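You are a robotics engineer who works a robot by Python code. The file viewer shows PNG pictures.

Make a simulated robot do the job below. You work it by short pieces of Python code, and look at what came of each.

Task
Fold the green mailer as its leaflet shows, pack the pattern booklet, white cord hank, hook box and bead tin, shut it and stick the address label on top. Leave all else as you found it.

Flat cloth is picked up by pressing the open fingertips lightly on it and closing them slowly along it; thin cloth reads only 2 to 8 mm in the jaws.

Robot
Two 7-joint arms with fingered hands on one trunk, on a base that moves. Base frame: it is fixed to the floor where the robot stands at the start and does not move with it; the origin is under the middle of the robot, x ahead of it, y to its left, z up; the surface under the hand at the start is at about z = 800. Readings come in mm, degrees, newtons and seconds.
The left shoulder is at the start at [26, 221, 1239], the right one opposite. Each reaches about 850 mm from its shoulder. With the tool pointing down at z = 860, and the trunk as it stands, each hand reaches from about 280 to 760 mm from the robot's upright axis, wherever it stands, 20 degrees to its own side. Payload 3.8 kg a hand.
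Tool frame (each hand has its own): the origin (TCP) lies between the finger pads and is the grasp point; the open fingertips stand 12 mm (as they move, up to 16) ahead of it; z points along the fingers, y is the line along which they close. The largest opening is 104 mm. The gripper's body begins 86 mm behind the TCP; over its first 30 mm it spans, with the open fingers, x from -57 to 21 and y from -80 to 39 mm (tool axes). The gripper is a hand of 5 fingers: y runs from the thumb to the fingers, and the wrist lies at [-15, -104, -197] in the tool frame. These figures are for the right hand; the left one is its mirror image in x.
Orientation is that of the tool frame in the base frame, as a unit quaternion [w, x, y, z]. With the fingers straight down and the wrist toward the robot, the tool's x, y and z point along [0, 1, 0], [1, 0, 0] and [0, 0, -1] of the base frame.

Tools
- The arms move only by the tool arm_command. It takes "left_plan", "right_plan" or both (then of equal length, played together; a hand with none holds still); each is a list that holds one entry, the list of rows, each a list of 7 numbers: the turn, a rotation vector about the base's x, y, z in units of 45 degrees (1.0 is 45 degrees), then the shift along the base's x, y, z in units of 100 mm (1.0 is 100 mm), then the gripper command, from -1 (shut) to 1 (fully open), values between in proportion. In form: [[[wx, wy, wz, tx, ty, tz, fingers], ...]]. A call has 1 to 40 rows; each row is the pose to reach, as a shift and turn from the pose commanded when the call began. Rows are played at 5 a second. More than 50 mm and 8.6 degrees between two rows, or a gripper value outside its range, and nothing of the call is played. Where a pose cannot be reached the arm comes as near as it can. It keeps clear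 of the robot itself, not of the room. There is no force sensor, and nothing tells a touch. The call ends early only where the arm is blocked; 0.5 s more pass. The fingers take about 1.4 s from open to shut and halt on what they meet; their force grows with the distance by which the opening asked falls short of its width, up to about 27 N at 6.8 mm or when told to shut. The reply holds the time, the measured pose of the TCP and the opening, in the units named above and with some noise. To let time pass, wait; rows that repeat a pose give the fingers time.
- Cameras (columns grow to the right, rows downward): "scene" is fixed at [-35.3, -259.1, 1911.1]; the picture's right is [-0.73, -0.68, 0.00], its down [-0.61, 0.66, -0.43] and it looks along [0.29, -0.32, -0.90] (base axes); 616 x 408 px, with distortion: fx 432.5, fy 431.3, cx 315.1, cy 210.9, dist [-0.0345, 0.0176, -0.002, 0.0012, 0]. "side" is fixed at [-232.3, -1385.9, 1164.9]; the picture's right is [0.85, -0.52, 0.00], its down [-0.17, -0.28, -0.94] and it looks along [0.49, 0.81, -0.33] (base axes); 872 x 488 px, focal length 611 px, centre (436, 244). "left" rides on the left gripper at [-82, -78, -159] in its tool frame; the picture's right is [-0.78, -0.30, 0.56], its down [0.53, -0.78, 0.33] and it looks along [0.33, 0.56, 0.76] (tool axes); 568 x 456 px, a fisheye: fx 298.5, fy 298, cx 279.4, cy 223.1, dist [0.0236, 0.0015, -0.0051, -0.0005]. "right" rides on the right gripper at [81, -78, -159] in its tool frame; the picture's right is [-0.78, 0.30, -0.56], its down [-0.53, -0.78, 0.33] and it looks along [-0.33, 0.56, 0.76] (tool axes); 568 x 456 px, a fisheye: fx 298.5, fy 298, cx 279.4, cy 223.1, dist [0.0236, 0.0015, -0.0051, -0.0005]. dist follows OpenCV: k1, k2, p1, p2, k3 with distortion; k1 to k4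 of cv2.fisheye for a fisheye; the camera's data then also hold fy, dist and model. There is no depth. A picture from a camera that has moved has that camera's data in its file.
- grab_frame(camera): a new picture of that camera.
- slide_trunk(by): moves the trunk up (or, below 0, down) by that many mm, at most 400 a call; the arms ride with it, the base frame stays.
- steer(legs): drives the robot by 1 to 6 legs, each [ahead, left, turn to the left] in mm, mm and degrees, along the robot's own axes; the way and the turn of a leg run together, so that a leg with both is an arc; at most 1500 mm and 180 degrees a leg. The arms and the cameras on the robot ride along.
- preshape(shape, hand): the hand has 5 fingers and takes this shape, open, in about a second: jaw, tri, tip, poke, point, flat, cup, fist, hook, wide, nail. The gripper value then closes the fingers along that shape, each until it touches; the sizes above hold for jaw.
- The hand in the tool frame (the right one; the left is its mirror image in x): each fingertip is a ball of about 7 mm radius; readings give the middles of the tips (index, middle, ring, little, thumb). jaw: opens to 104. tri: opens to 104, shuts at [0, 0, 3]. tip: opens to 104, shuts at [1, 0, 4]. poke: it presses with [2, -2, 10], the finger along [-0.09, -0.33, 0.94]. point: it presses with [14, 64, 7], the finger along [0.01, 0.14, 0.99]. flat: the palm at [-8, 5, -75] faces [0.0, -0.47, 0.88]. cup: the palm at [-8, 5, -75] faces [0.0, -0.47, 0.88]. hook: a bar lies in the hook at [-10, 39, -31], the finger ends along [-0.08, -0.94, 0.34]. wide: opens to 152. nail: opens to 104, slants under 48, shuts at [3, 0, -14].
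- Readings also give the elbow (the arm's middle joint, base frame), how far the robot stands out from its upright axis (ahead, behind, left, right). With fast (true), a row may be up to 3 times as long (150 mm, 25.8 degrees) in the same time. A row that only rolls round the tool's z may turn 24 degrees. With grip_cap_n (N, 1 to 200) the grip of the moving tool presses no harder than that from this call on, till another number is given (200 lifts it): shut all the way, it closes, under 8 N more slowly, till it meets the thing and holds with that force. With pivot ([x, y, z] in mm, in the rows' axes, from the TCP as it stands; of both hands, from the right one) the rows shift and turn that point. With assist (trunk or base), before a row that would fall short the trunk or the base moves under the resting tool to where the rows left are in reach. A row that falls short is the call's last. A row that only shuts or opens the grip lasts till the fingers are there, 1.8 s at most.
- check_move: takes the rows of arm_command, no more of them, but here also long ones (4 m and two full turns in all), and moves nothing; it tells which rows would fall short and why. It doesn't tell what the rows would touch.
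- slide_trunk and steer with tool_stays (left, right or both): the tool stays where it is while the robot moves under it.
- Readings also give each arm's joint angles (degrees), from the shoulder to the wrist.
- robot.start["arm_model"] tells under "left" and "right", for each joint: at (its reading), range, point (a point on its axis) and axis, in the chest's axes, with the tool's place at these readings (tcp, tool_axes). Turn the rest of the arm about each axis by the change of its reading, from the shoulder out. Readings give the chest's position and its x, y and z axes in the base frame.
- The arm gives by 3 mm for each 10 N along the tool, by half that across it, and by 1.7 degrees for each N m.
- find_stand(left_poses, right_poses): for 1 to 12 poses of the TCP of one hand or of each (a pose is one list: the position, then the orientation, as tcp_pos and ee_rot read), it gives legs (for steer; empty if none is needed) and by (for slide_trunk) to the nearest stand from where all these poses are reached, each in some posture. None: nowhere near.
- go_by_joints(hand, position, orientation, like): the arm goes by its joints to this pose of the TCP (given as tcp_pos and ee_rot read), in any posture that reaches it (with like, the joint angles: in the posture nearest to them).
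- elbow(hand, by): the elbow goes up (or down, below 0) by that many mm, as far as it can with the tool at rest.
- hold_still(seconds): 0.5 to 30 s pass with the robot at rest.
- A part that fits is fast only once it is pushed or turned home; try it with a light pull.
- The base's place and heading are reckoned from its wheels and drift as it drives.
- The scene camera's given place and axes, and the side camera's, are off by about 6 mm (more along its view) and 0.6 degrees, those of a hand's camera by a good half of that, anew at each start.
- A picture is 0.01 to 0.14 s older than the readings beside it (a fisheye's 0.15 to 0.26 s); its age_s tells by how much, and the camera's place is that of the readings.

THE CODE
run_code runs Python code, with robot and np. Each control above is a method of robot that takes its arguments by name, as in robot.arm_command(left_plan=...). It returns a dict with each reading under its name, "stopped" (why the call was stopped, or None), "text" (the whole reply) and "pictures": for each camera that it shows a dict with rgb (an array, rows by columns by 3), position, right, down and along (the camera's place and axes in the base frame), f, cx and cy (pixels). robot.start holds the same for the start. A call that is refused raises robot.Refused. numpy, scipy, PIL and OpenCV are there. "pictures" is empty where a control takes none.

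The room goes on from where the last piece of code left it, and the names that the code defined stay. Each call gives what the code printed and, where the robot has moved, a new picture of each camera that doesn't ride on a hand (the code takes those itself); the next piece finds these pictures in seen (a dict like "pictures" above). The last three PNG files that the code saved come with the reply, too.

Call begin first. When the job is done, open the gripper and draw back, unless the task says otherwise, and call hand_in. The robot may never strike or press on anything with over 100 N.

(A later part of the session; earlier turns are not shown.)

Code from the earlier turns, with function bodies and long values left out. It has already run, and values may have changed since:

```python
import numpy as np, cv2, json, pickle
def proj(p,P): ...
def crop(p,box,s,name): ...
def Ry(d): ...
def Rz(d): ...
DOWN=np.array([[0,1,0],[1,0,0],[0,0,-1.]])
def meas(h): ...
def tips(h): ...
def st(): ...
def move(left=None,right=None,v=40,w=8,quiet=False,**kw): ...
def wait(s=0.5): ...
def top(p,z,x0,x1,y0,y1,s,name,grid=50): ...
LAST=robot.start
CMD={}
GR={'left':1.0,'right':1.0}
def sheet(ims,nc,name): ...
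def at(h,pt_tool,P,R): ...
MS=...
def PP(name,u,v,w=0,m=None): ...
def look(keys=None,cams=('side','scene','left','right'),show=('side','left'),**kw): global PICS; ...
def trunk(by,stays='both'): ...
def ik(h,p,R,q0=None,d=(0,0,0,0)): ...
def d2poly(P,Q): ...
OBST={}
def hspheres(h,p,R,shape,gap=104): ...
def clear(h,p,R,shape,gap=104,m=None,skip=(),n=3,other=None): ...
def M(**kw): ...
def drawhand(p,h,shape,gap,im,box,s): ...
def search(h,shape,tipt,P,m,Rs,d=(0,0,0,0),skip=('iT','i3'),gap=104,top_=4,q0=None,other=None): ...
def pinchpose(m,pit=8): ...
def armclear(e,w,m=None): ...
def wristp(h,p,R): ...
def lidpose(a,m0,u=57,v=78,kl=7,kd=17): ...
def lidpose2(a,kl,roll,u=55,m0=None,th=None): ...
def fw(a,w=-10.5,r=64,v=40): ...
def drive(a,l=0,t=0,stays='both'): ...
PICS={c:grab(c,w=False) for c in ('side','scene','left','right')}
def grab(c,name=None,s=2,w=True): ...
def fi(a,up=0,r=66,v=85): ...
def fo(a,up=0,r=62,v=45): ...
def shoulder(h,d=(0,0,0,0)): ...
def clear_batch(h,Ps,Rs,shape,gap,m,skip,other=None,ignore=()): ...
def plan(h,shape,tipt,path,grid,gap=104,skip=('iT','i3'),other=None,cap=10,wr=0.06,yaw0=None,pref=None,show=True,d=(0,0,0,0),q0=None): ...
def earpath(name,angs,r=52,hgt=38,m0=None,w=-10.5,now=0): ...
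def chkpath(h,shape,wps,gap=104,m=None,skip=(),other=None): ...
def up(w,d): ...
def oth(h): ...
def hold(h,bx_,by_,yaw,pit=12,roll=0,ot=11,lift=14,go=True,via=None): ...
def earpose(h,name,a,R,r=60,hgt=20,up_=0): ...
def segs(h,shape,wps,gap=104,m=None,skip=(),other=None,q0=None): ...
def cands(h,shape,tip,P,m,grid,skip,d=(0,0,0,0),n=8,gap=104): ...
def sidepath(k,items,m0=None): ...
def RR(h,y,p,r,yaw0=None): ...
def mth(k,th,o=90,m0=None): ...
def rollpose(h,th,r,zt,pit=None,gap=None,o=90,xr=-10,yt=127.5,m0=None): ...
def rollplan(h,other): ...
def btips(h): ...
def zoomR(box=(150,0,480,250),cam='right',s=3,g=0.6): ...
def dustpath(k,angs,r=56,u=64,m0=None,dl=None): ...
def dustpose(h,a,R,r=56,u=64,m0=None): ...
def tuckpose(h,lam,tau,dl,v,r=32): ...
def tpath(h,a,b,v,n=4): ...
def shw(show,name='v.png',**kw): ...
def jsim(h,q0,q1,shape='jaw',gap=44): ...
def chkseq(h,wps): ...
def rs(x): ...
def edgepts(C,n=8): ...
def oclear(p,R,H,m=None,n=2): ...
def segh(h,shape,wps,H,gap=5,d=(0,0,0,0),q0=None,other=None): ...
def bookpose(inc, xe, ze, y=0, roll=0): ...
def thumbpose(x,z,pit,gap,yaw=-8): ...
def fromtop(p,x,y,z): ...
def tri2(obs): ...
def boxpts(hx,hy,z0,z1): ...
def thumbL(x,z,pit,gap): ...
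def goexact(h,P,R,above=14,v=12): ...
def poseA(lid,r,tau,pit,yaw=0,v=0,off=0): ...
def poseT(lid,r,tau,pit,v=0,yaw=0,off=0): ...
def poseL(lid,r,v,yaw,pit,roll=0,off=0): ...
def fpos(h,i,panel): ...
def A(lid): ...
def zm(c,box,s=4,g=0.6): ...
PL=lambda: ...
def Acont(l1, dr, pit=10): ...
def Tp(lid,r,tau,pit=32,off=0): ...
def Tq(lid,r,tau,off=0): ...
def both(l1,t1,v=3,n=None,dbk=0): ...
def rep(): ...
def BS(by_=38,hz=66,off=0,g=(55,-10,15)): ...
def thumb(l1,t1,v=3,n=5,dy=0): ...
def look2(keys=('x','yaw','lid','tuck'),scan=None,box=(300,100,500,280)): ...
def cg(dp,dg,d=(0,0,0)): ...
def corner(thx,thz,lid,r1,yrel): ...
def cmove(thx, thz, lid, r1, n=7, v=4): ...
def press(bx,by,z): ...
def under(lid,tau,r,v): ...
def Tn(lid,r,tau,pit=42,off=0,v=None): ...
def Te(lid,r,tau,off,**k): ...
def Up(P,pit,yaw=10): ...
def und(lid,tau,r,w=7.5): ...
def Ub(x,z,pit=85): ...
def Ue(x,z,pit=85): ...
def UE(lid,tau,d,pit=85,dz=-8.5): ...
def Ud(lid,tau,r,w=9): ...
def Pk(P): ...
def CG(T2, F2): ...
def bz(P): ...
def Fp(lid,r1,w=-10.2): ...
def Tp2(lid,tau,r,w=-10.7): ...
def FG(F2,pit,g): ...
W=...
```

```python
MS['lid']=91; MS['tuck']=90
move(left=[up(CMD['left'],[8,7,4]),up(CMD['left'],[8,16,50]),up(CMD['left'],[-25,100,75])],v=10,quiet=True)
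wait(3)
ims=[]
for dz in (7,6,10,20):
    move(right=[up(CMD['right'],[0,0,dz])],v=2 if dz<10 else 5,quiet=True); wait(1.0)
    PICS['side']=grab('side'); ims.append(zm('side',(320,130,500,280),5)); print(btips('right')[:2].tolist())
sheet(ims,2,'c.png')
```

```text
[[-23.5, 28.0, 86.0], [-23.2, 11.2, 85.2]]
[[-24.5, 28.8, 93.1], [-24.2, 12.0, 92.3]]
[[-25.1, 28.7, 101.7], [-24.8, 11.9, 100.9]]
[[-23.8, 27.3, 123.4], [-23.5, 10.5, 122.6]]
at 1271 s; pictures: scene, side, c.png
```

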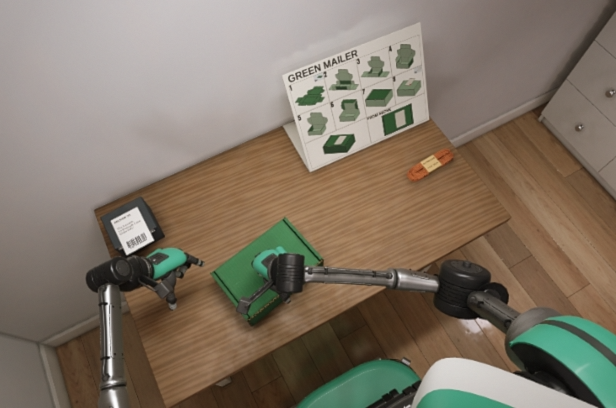

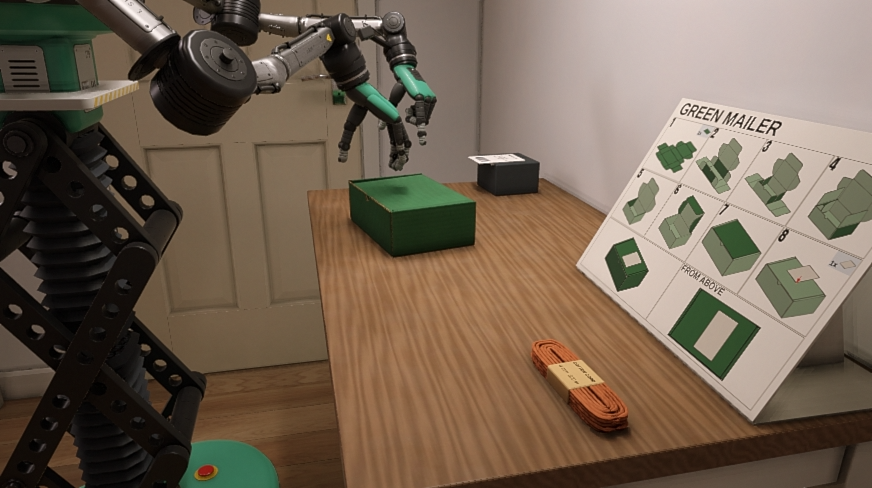

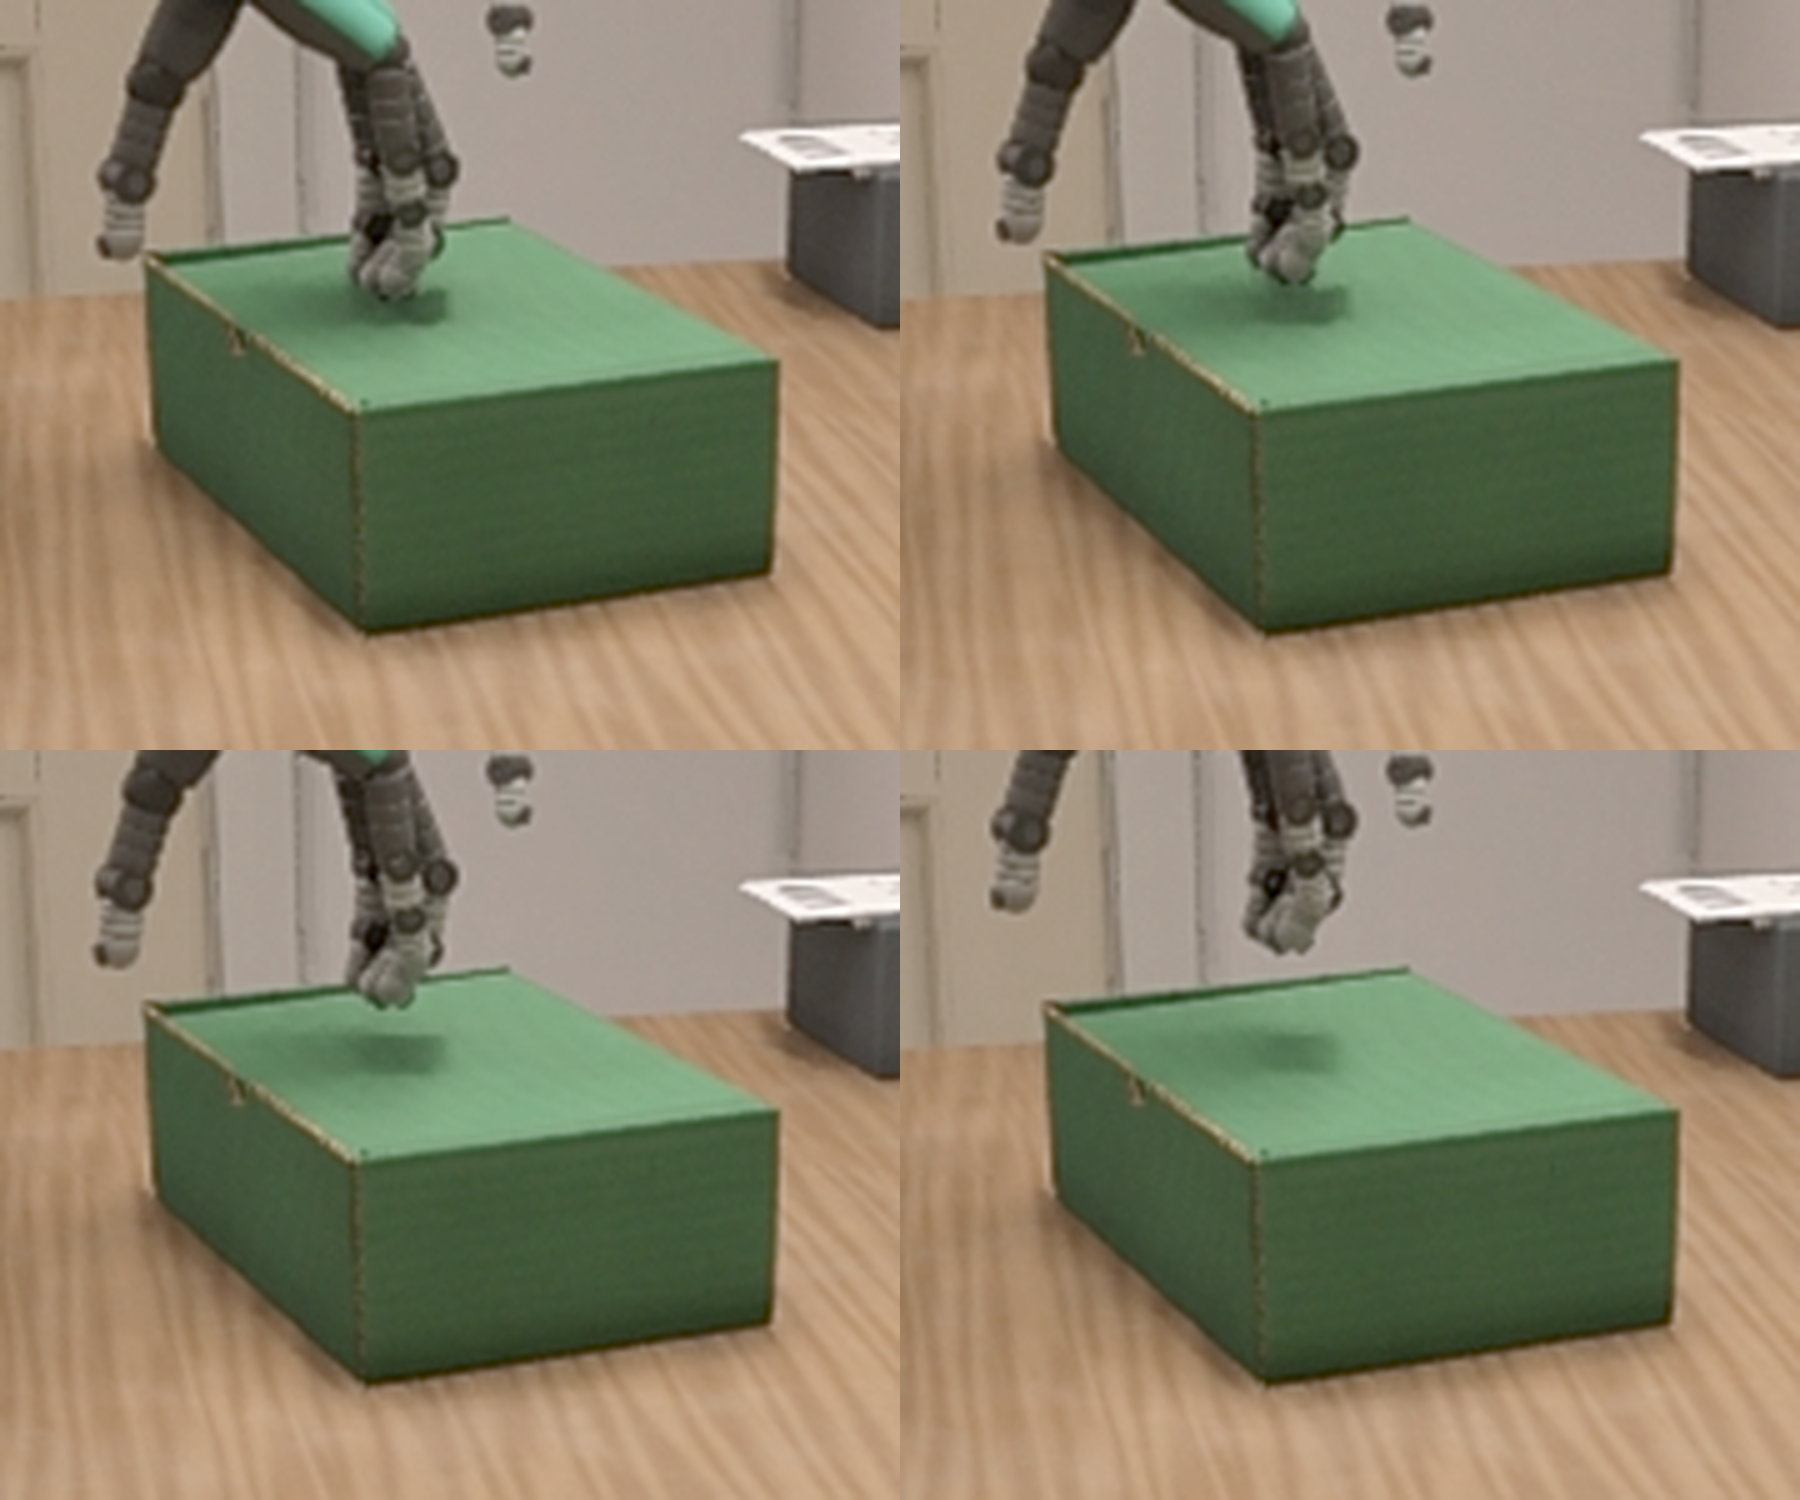

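```python
move(right=[up(CMD['right'],[0,0,30]),(np.array([340,-600,960.]),RR('right',0,10,0,0))],v=30,quiet=True)
import cv2
pd=grab('side'); crop(pd,(650,270,780,400),8,'c.png')
look(['x','y','yaw'],cams=('side','scene','left'),show=('side','left'))
for dz in (0,-100,-200):
  for pit in (60,66):
    R=RR('left',-3,pit,0,0); p=np.array([617,-54,878.]); q,e,pts=ik('left',p,R,[10,40,-50,90,60,30,-20],(0,0,0,dz)); print(dz,pit,q.round().astype(int).tolist(),round(e),pts[3].round(),pts[5].round(),clear('left',p,R,'jaw',30,n=3))
print(OBST['label'],OBST['printer'])
```

```text
fit {'x': 402.2, 'y': -316.6, 'yaw': 11.5} score 540.0
0 60 [48, 14, -58, 11, 60, 40, 1] 28 [ 127. -109. 1125.] [377. -59. 917.] [(6.9, 'label', 'iT'), (12.2, 'printer', 'iT'), (16.2, 'sL', 'cam')]
0 66 [47, 14, -58, 11, 61, 45, 1] 39 [ 123. -110. 1121.] [370. -61. 908.] [(8.2, 'label', 't3'), (13.9, 'printer', 'iT'), (15.1, 'table', 'wrist')]
-100 60 [40, 27, -41, 44, 65, 28, -18] 0 [  90.  -41. 1014.] [393. -51. 886.] [(6.9, 'label', 'iT'), (12.2, 'printer', 'iT'), (16.2, 'sL', 'cam')]
-100 66 [43, 24, -47, 34, 59, 39, -9] 0 [ 104.  -57. 1019.] [394. -51. 863.] [(8.2, 'label', 't3'), (13.9, 'printer', 'iT'), (15.1, 'table', 'wrist')]
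-200 60 [38, 36, -38, 68, 104, 20, -57] 0 [ 72.   4. 929.] [393. -51. 886.] [(6.9, 'label', 'iT'), (12.2, 'printer', 'iT'), (16.2, 'sL', 'cam')]
-200 66 [35, 31, -30, 63, 75, 21, -36] 0 [ 70. -17. 911.] [394. -51. 863.] [(8.2, 'label', 't3'), (13.9, 'printer', 'iT'), (15.1, 'table', 'wrist')]
(array([661., -54., 878.]), array([56., 39.,  3.]), array([[ 0.99862953, -0.05233596,  0.        ],
       [ 0.05233596,  0.99862953,  0.        ],
       [ 0.        ,  0.        ,  1.        ]])) (array([694., -50., 838.]), array([60., 60., 38.]), array([[ 0.99862953, -0.05233596,  0.        ],
       [ 0.05233596,  0.99862953,  0.        ],
       [ 0.        ,  0.        ,  1.        ]]))
at 1274 s; pictures: scene, side, c.png, v.png
```

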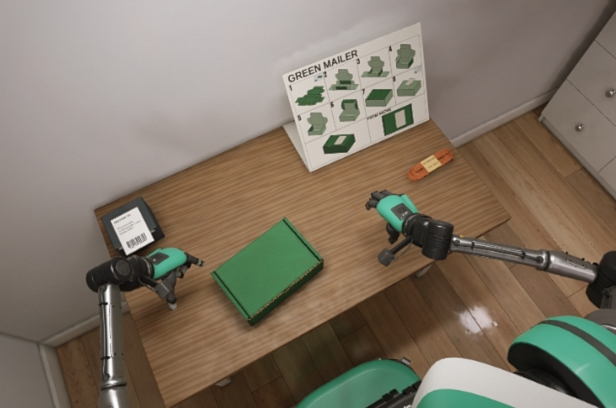

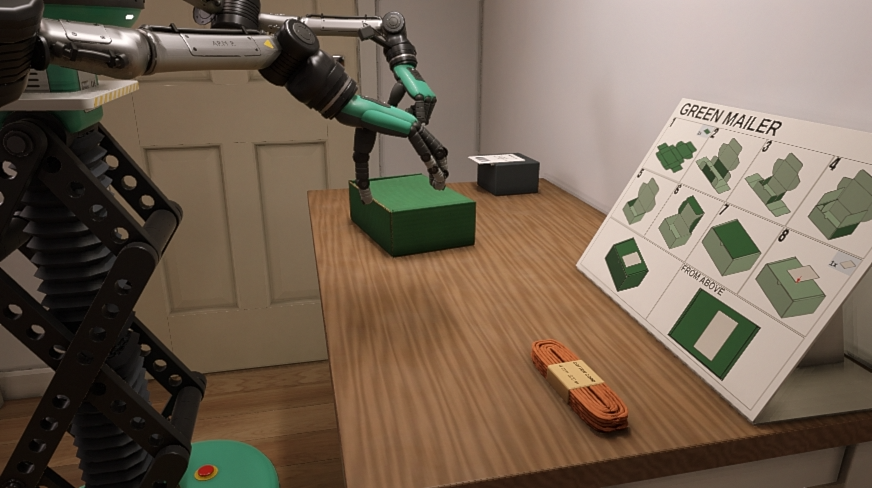

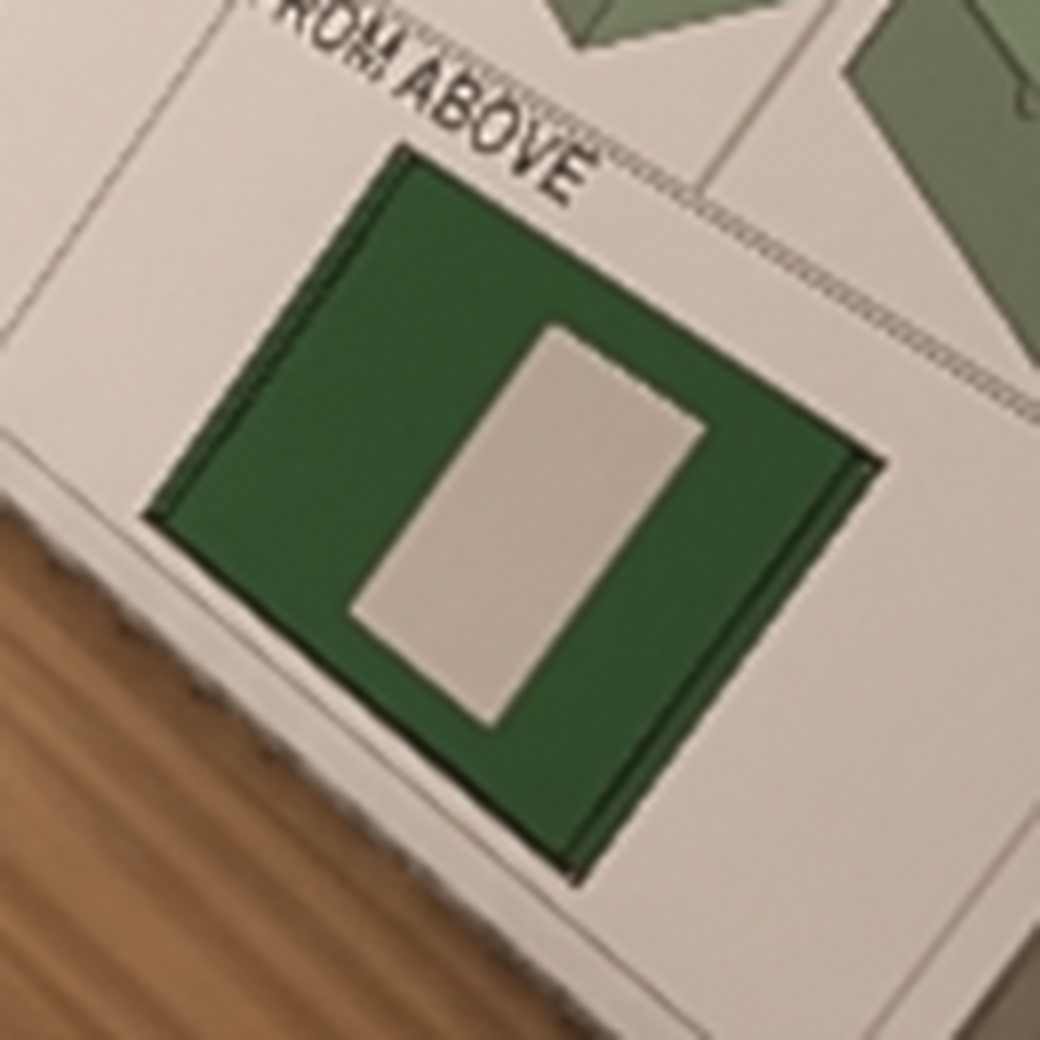

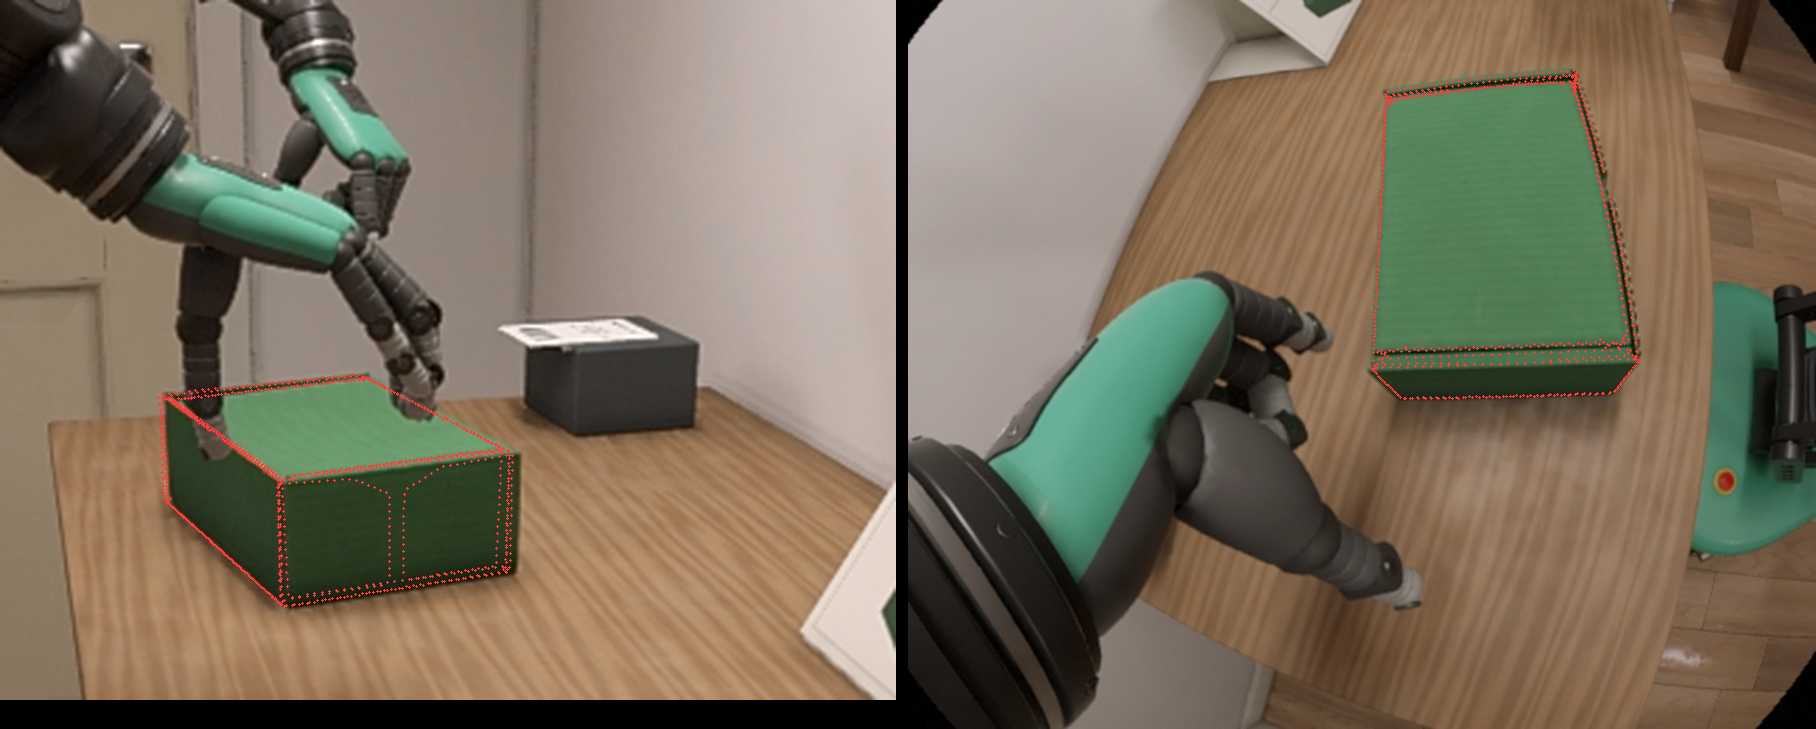

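```python
Hh=cv2.getPerspectiveTransform(np.float32([[402,143],[888,463],[578,888],[141,514]]),np.float32([[78.3,119.6],[78.3,-119.6],[-78.3,-119.6],[-78.3,119.6]]))
Lc=cv2.perspectiveTransform(np.float32([[[553,321],[709,428],[492,731],[347,610]]]),Hh)[0]; print(Lc.round(1),Lc.mean(0))
Rv=RR('left',0,20,0,0)
wL=[(np.array([430,-110,985.]),RR('left',25,10,0,0)),(np.array([520,-40,965.]),Rv)]
segs('left','tip',wL,gap=104); print(chkseq('left',wL))
ok=move(left=wL,v=25)
pl1=grab('left','l.png',2)
```

```text
[[ 57.2  17.9]
 [ 57.1 -58.5]
 [-58.3 -59.1]
 [-58.1  17.8]] [ -0.54067993 -20.474907  ]
  [430, -110, 985] (61.4, 'oL', 'iT') [32, 60, -41, 99, 61, -42, 4] e0 (297.8, 'oL')
  [520, -40, 965] (98.1, 'label', 'iT') [30, 45, -31, 82, 29, -36, 27] e0 (262.1, 'oL')
every row is in reach
left fingertips at the last pose, as now bent (base frame): [[538.0, -214.0, 984.0], [470.0, -183.0, 1008.0], [470.0, -166.0, 1015.0], [470.0, -153.0, 1021.0], [434.0, -180.0, 944.0]]
left p [522.8 -37.6 965.4] err [2.8 2.4 0.4] ang 0.2 gap 103.4 tip q [35, 49, -40, 81, 30, -34, 33] elb [  39.   54. 1152.]
right p [ 340.2 -600.2  958.3] err [ 0.2 -0.2 -1.7] ang 0.1 gap 81.8 jaw q [17, 61, -42, 123, 15, -59, 60] elb [ -33. -838. 1164.]
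at 1278 s; pictures: scene, side, l.png
```

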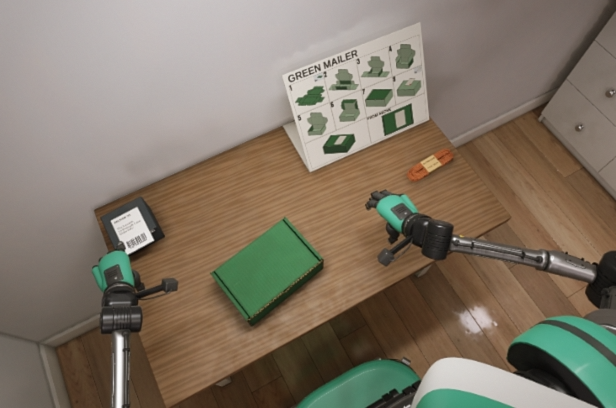

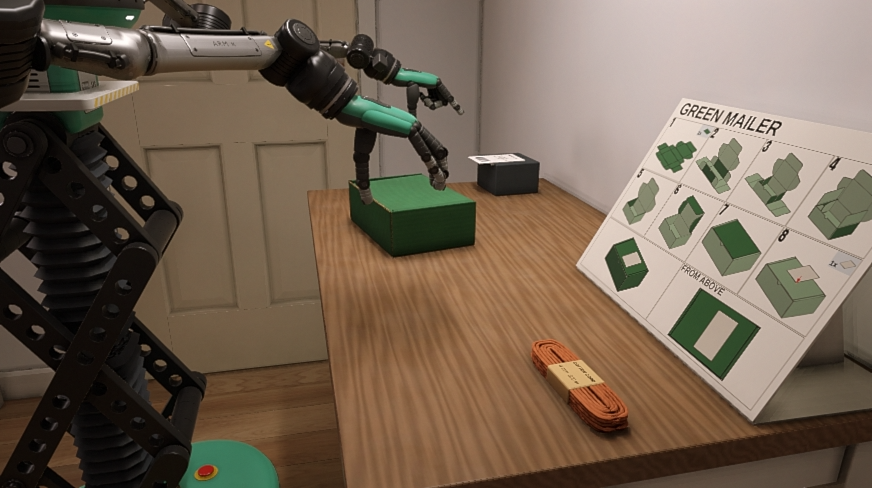

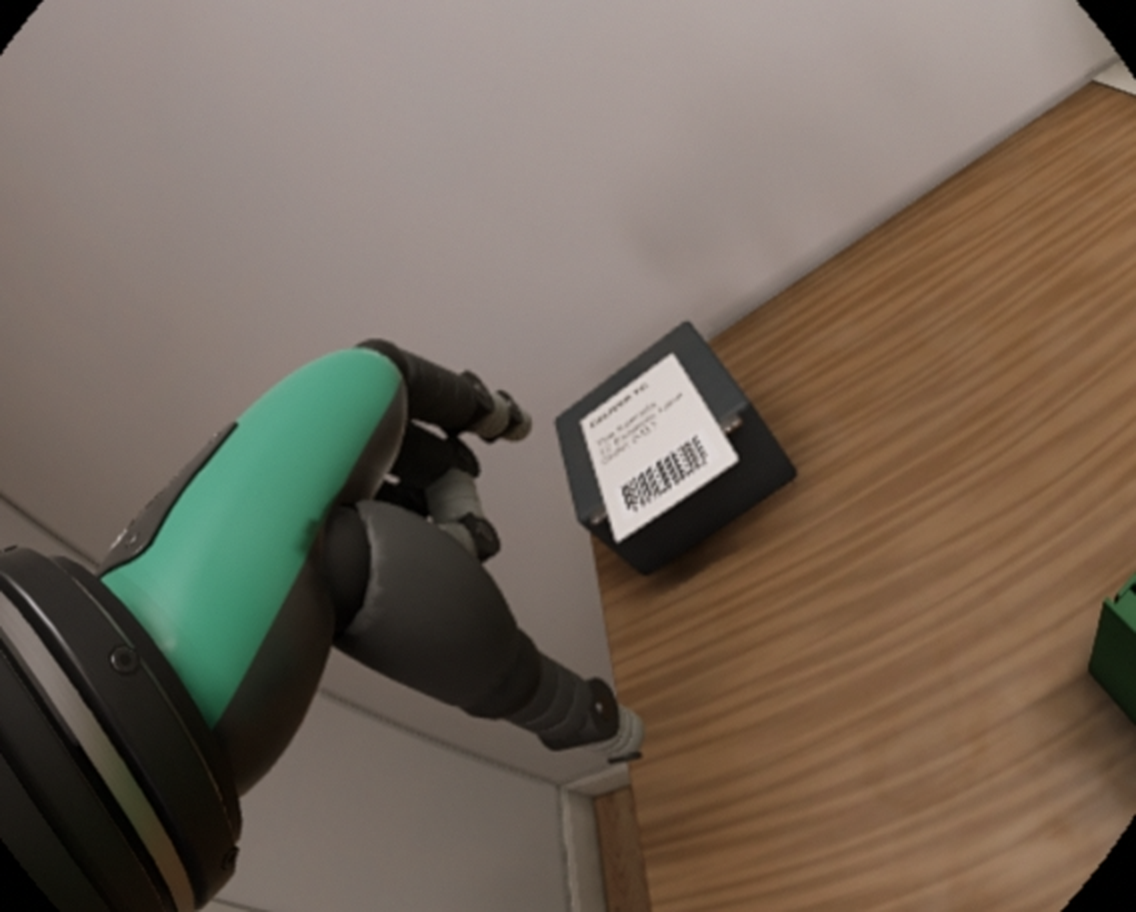

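```python
trunk(-140)
def RLb(yaw,pit): return Rz(yaw)@Ry(-pit)@DOWN
Pb_=PP('base',-50,-20.5,103)
seq=[(np.array([540,-50,930.]),RLb(3,42)),(np.array([565,-56,895.]),RLb(3,58)),(np.array([585,-56,880.]),RLb(3,66)),(np.array([615,-56,880.]),RLb(3,66)),(np.array([608,-56,912.]),RLb(3,76)),(np.array([520,-65,935.]),RLb(3,77)),(np.array([420,-110,945.]),RLb(5,77)),(np.array([345,-230,945.]),RLb(8,77)),(Pb_+[0,0,30],RLb(11.5,77)),(Pb_,RLb(11.5,77))]
segs('left','jaw',seq,gap=20); print(chkseq('left',seq[:4])); print(chkseq('left',seq))
```

```text
None [-241.0, 215.0] []
left p [524.1 -35.6 966.6] err [4.1 4.4 1.6] ang 0.2 gap 103.4 tip q [46, 61, -34, 100, 42, -51, 33] elb [  55.   93. 1058.]
right p [ 340.6 -599.2  960.9] err [0.6 0.8 0.9] ang 0.2 gap 81.8 jaw q [32, 71, -29, 139, 38, -75, 58] elb [ 1.000e+00 -8.640e+02  1.073e+03]
  [540, -50, 930] (68.7, 'label', 'mT') [23, 47, -19, 101, -1, -32, 52] e0 (159.3, 'table')
  [565, -56, 895] (31.1, 'label', 'mT') [17, 17, 0, 87, -21, -3, 38] e0 (70.1, 'table')
  [585, -56, 880] (9.0, 'label', 'mT') [22, 8, 8, 74, -22, 14, 28] e0 (34.8, 'table')
  [615, -56, 880] (2.7, 'label', 't3') [29, 7, 9, 65, -23, 17, 27] e0 (34.8, 'table')
  [608, -56, 912] (-10.3, 'label', 'tT') [30, 4, 13, 63, -21, 28, 22] e0 (28.4, 'table')
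  [520, -65, 935] (9.5, 'label', 'tT') [11, 4, 12, 91, -21, 20, 26] e0 (43.6, 'table')
  [420, -110, 945] (10.6, 'oL', 'cam') [-9, -6, 10, 114, -23, 18, 22] e0 (61.5, 'table')
  [345, -230, 945] (34.5, 'oL', 't1') [-28, -21, -8, 123, -15, 26, -8] e0 (103.5, 'table')
  [357, -347, 936] (29.3, 'F', 't2') [-20, -21, -25, 107, 16, 37, -51] e0 (87.5, 'table')
  [357, -347, 906] (0.0, 'F', 't2') [-19, -19, -24, 102, 17, 41, -48] e0 (69.9, 'table')
every row is in reach
left fingertips at the last pose, as now bent (base frame): [[595.0, -248.0, 933.0], [530.0, -221.0, 896.0], [526.0, -203.0, 897.0], [522.0, -190.0, 899.0], [549.0, -236.0, 826.0]]
every row is in reach
left fingertips at the last pose, as now bent (base frame): [[251.0, -440.0, 963.0], [190.0, -424.0, 914.0], [184.0, -407.0, 913.0], [178.0, -394.0, 913.0], [224.0, -437.0, 849.0]]
at 1280 s; pictures: scene, side
```

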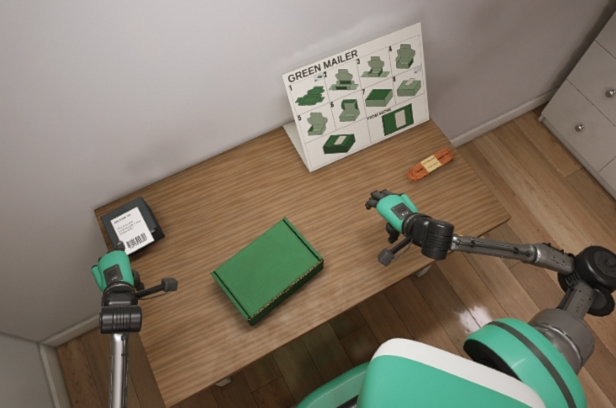

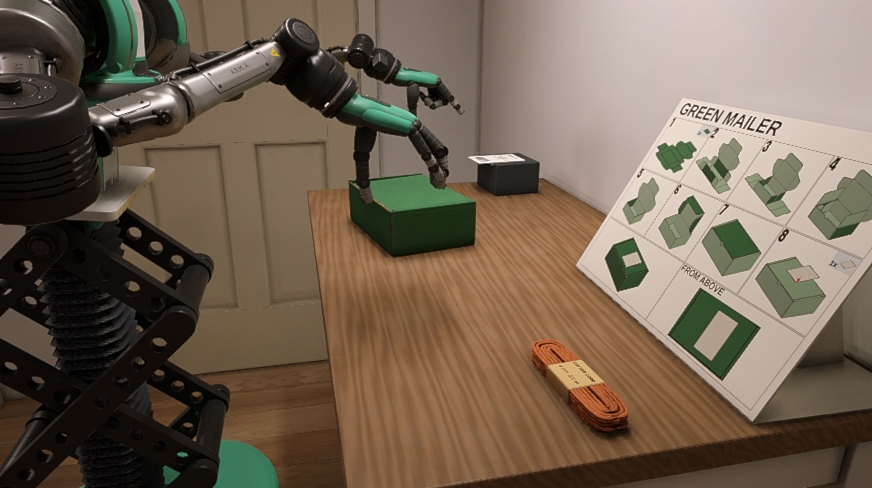

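```python
import inspect
st()
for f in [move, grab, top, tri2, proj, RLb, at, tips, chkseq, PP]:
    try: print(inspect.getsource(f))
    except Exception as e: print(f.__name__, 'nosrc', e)
print(seq)
```

```text
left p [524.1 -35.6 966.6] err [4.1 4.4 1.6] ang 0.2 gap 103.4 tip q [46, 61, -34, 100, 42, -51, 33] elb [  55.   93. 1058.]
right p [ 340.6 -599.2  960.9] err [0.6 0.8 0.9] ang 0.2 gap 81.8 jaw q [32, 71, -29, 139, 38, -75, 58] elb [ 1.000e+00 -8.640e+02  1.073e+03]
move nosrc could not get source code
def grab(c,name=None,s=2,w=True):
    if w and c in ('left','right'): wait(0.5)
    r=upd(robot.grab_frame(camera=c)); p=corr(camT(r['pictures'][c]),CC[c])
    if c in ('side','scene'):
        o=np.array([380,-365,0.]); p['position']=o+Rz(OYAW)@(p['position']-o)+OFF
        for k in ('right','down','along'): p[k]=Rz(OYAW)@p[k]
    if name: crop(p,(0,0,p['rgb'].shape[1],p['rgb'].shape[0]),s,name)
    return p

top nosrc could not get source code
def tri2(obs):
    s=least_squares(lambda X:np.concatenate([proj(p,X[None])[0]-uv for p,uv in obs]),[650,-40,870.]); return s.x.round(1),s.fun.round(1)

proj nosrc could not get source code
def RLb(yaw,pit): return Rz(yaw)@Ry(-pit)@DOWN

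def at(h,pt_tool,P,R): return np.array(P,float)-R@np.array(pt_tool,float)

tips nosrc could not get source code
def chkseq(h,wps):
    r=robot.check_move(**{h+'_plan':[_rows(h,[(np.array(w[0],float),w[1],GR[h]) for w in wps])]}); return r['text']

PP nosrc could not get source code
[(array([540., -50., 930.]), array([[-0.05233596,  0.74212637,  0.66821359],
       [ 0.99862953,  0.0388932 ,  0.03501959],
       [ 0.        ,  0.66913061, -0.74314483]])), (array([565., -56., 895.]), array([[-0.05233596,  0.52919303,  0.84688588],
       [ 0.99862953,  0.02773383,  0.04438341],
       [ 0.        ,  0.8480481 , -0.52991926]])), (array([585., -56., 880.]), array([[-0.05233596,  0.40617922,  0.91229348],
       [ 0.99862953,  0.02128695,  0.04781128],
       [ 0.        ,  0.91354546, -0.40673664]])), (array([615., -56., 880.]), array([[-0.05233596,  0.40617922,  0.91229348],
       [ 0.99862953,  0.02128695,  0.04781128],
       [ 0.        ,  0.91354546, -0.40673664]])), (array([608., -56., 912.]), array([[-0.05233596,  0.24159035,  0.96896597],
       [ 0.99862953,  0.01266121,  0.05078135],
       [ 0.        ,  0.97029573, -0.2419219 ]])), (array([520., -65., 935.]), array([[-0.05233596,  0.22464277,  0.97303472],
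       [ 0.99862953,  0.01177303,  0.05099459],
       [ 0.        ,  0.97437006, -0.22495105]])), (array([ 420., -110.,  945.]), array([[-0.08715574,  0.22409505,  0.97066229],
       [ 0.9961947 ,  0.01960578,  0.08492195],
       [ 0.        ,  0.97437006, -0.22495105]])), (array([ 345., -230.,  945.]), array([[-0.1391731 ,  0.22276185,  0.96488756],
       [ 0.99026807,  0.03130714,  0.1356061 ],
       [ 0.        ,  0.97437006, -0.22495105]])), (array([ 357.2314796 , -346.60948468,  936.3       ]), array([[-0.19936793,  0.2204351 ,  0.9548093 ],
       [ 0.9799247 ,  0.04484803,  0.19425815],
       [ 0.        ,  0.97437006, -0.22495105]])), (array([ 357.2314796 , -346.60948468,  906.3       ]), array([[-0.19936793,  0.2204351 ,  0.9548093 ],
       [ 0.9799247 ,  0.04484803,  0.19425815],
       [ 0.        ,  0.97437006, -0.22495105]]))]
at 1280 s; pictures: none, as the robot has not moved
```

```python
import glob,os
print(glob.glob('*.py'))
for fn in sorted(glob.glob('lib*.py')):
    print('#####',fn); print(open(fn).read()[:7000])
pl=grab('left','l.png',2); ps=grab('scene','s.png',2); pd=grab('side','d.png',1.5)
```

```text
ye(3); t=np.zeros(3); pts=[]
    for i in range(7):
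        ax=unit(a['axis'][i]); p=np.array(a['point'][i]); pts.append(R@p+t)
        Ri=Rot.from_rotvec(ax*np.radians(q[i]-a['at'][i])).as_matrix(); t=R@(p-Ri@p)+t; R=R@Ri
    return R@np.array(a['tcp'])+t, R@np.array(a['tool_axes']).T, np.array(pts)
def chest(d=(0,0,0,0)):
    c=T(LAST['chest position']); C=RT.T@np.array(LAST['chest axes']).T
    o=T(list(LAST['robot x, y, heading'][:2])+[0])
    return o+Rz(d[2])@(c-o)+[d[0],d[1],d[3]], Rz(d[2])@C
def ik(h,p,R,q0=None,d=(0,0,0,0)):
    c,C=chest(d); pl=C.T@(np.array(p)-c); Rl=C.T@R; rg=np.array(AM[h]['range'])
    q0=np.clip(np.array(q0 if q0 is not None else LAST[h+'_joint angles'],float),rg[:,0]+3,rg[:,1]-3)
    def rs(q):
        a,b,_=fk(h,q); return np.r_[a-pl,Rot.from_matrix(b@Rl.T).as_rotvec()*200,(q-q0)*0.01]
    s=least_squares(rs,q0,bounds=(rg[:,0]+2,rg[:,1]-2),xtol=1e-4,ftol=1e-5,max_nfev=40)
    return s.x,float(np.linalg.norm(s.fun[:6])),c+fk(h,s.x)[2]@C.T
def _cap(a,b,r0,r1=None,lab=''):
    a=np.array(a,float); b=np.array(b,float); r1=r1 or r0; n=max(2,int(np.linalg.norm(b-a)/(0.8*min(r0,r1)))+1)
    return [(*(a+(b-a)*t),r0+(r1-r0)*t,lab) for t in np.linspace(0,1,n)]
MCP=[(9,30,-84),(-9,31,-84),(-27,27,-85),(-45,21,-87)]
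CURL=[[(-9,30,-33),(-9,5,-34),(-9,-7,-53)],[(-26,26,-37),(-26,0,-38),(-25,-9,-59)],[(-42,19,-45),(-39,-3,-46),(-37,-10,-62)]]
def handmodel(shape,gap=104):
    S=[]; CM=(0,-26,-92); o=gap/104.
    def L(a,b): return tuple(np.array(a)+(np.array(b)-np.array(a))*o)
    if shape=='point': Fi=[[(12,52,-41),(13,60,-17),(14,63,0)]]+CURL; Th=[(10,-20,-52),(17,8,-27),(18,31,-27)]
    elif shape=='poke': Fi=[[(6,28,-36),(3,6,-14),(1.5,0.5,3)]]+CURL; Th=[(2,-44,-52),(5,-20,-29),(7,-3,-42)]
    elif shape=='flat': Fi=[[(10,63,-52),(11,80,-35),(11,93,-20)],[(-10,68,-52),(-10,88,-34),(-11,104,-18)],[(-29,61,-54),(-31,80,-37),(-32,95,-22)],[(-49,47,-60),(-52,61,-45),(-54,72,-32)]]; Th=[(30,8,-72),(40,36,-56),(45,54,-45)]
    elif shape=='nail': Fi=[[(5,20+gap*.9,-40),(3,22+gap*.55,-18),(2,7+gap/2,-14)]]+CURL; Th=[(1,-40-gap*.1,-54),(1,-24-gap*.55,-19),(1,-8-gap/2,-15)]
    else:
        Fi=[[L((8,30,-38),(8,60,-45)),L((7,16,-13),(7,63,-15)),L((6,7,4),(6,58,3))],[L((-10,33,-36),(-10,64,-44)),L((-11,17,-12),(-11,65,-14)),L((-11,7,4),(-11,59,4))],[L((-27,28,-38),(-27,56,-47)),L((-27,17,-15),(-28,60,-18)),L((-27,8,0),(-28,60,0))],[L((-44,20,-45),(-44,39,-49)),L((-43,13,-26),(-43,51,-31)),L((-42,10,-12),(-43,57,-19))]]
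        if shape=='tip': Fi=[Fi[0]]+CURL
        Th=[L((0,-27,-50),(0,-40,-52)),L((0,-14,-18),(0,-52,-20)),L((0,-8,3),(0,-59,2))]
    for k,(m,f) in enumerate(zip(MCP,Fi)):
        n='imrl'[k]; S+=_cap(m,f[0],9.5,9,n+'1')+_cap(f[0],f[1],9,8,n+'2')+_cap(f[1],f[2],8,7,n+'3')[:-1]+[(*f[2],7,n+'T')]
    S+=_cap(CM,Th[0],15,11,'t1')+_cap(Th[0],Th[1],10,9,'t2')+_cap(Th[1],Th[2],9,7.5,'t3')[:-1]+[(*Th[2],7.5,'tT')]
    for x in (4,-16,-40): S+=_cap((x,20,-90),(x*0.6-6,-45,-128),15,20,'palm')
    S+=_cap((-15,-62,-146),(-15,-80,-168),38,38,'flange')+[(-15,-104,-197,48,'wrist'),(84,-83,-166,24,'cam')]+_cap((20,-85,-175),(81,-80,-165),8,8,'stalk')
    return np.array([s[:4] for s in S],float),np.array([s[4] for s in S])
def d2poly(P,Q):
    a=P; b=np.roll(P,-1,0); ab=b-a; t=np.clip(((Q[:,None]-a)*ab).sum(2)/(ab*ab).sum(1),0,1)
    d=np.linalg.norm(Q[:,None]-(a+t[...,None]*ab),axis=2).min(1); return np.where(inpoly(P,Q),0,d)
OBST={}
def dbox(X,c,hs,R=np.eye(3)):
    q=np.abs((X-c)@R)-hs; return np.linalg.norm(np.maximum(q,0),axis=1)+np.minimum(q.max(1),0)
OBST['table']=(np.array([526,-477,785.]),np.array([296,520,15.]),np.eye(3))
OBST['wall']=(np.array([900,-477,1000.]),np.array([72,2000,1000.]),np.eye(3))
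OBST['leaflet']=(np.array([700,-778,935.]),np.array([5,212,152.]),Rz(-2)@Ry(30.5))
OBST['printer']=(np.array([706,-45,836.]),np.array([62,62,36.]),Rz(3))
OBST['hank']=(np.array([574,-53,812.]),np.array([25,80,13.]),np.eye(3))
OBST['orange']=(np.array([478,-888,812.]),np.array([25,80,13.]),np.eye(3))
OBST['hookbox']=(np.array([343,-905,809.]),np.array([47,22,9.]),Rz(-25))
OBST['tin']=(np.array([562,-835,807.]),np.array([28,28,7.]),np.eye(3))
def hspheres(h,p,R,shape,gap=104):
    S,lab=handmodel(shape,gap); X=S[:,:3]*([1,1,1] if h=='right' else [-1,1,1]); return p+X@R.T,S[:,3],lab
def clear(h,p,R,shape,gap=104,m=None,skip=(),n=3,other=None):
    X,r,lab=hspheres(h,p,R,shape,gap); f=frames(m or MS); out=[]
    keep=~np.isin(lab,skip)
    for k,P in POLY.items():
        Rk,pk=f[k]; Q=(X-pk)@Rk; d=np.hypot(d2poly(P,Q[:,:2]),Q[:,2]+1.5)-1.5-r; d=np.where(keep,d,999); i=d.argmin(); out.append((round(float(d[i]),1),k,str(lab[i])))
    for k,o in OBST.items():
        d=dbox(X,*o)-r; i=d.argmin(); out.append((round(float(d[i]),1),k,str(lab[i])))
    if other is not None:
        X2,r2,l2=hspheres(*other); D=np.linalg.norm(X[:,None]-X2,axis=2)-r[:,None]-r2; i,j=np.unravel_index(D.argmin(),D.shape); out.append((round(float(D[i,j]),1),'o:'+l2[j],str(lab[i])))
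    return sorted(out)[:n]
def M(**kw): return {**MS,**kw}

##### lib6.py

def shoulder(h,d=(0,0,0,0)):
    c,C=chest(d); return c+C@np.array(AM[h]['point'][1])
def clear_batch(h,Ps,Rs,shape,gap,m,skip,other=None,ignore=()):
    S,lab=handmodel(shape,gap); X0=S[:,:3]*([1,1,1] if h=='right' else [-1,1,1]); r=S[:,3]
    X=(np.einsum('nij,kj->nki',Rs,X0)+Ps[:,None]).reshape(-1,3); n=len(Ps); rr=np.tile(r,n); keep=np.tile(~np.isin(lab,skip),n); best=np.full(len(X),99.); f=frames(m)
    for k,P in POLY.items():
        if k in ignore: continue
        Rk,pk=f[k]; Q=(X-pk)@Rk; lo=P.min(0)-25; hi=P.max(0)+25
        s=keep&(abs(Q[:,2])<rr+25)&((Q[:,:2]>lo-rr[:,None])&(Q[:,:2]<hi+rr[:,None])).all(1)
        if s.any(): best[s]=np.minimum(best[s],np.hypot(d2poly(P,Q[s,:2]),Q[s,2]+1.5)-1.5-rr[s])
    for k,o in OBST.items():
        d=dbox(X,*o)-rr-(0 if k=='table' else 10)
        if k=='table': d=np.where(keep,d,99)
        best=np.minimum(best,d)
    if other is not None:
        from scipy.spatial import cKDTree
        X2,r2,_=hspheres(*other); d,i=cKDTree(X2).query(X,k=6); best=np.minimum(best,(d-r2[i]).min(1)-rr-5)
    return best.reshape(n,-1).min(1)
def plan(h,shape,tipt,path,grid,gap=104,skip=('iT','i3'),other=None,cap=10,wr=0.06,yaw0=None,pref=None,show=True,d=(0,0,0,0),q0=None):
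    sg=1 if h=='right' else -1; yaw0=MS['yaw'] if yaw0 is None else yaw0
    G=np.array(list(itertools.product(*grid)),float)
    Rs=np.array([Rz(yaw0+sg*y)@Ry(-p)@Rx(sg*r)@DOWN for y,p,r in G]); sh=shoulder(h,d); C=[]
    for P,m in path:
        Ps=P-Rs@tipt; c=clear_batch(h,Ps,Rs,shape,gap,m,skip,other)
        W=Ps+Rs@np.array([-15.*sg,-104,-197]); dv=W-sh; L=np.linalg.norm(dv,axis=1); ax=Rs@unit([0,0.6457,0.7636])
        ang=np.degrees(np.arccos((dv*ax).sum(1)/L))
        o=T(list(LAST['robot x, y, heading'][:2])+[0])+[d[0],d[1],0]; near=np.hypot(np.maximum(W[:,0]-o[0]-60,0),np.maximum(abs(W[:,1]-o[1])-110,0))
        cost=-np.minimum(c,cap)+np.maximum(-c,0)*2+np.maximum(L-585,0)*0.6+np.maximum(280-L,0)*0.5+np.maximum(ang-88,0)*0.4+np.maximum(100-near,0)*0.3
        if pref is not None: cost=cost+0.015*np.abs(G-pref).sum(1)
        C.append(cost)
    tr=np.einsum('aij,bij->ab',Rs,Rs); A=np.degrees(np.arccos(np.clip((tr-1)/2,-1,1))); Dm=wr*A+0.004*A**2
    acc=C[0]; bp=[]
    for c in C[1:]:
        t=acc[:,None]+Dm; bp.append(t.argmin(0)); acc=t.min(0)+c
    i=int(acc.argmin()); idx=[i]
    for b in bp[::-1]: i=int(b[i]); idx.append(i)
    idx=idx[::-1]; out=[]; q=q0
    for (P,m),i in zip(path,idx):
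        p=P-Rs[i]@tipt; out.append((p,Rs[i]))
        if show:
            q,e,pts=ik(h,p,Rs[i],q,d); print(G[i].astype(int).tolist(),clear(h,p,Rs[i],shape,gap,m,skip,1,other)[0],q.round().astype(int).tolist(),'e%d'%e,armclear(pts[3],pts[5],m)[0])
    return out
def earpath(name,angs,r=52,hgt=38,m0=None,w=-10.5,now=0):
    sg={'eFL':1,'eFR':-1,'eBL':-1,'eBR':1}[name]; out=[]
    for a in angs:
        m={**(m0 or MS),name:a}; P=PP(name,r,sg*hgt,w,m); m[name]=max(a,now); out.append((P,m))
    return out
at 1281 s; pictures: scene, side, l.png, s.png, d.png
```

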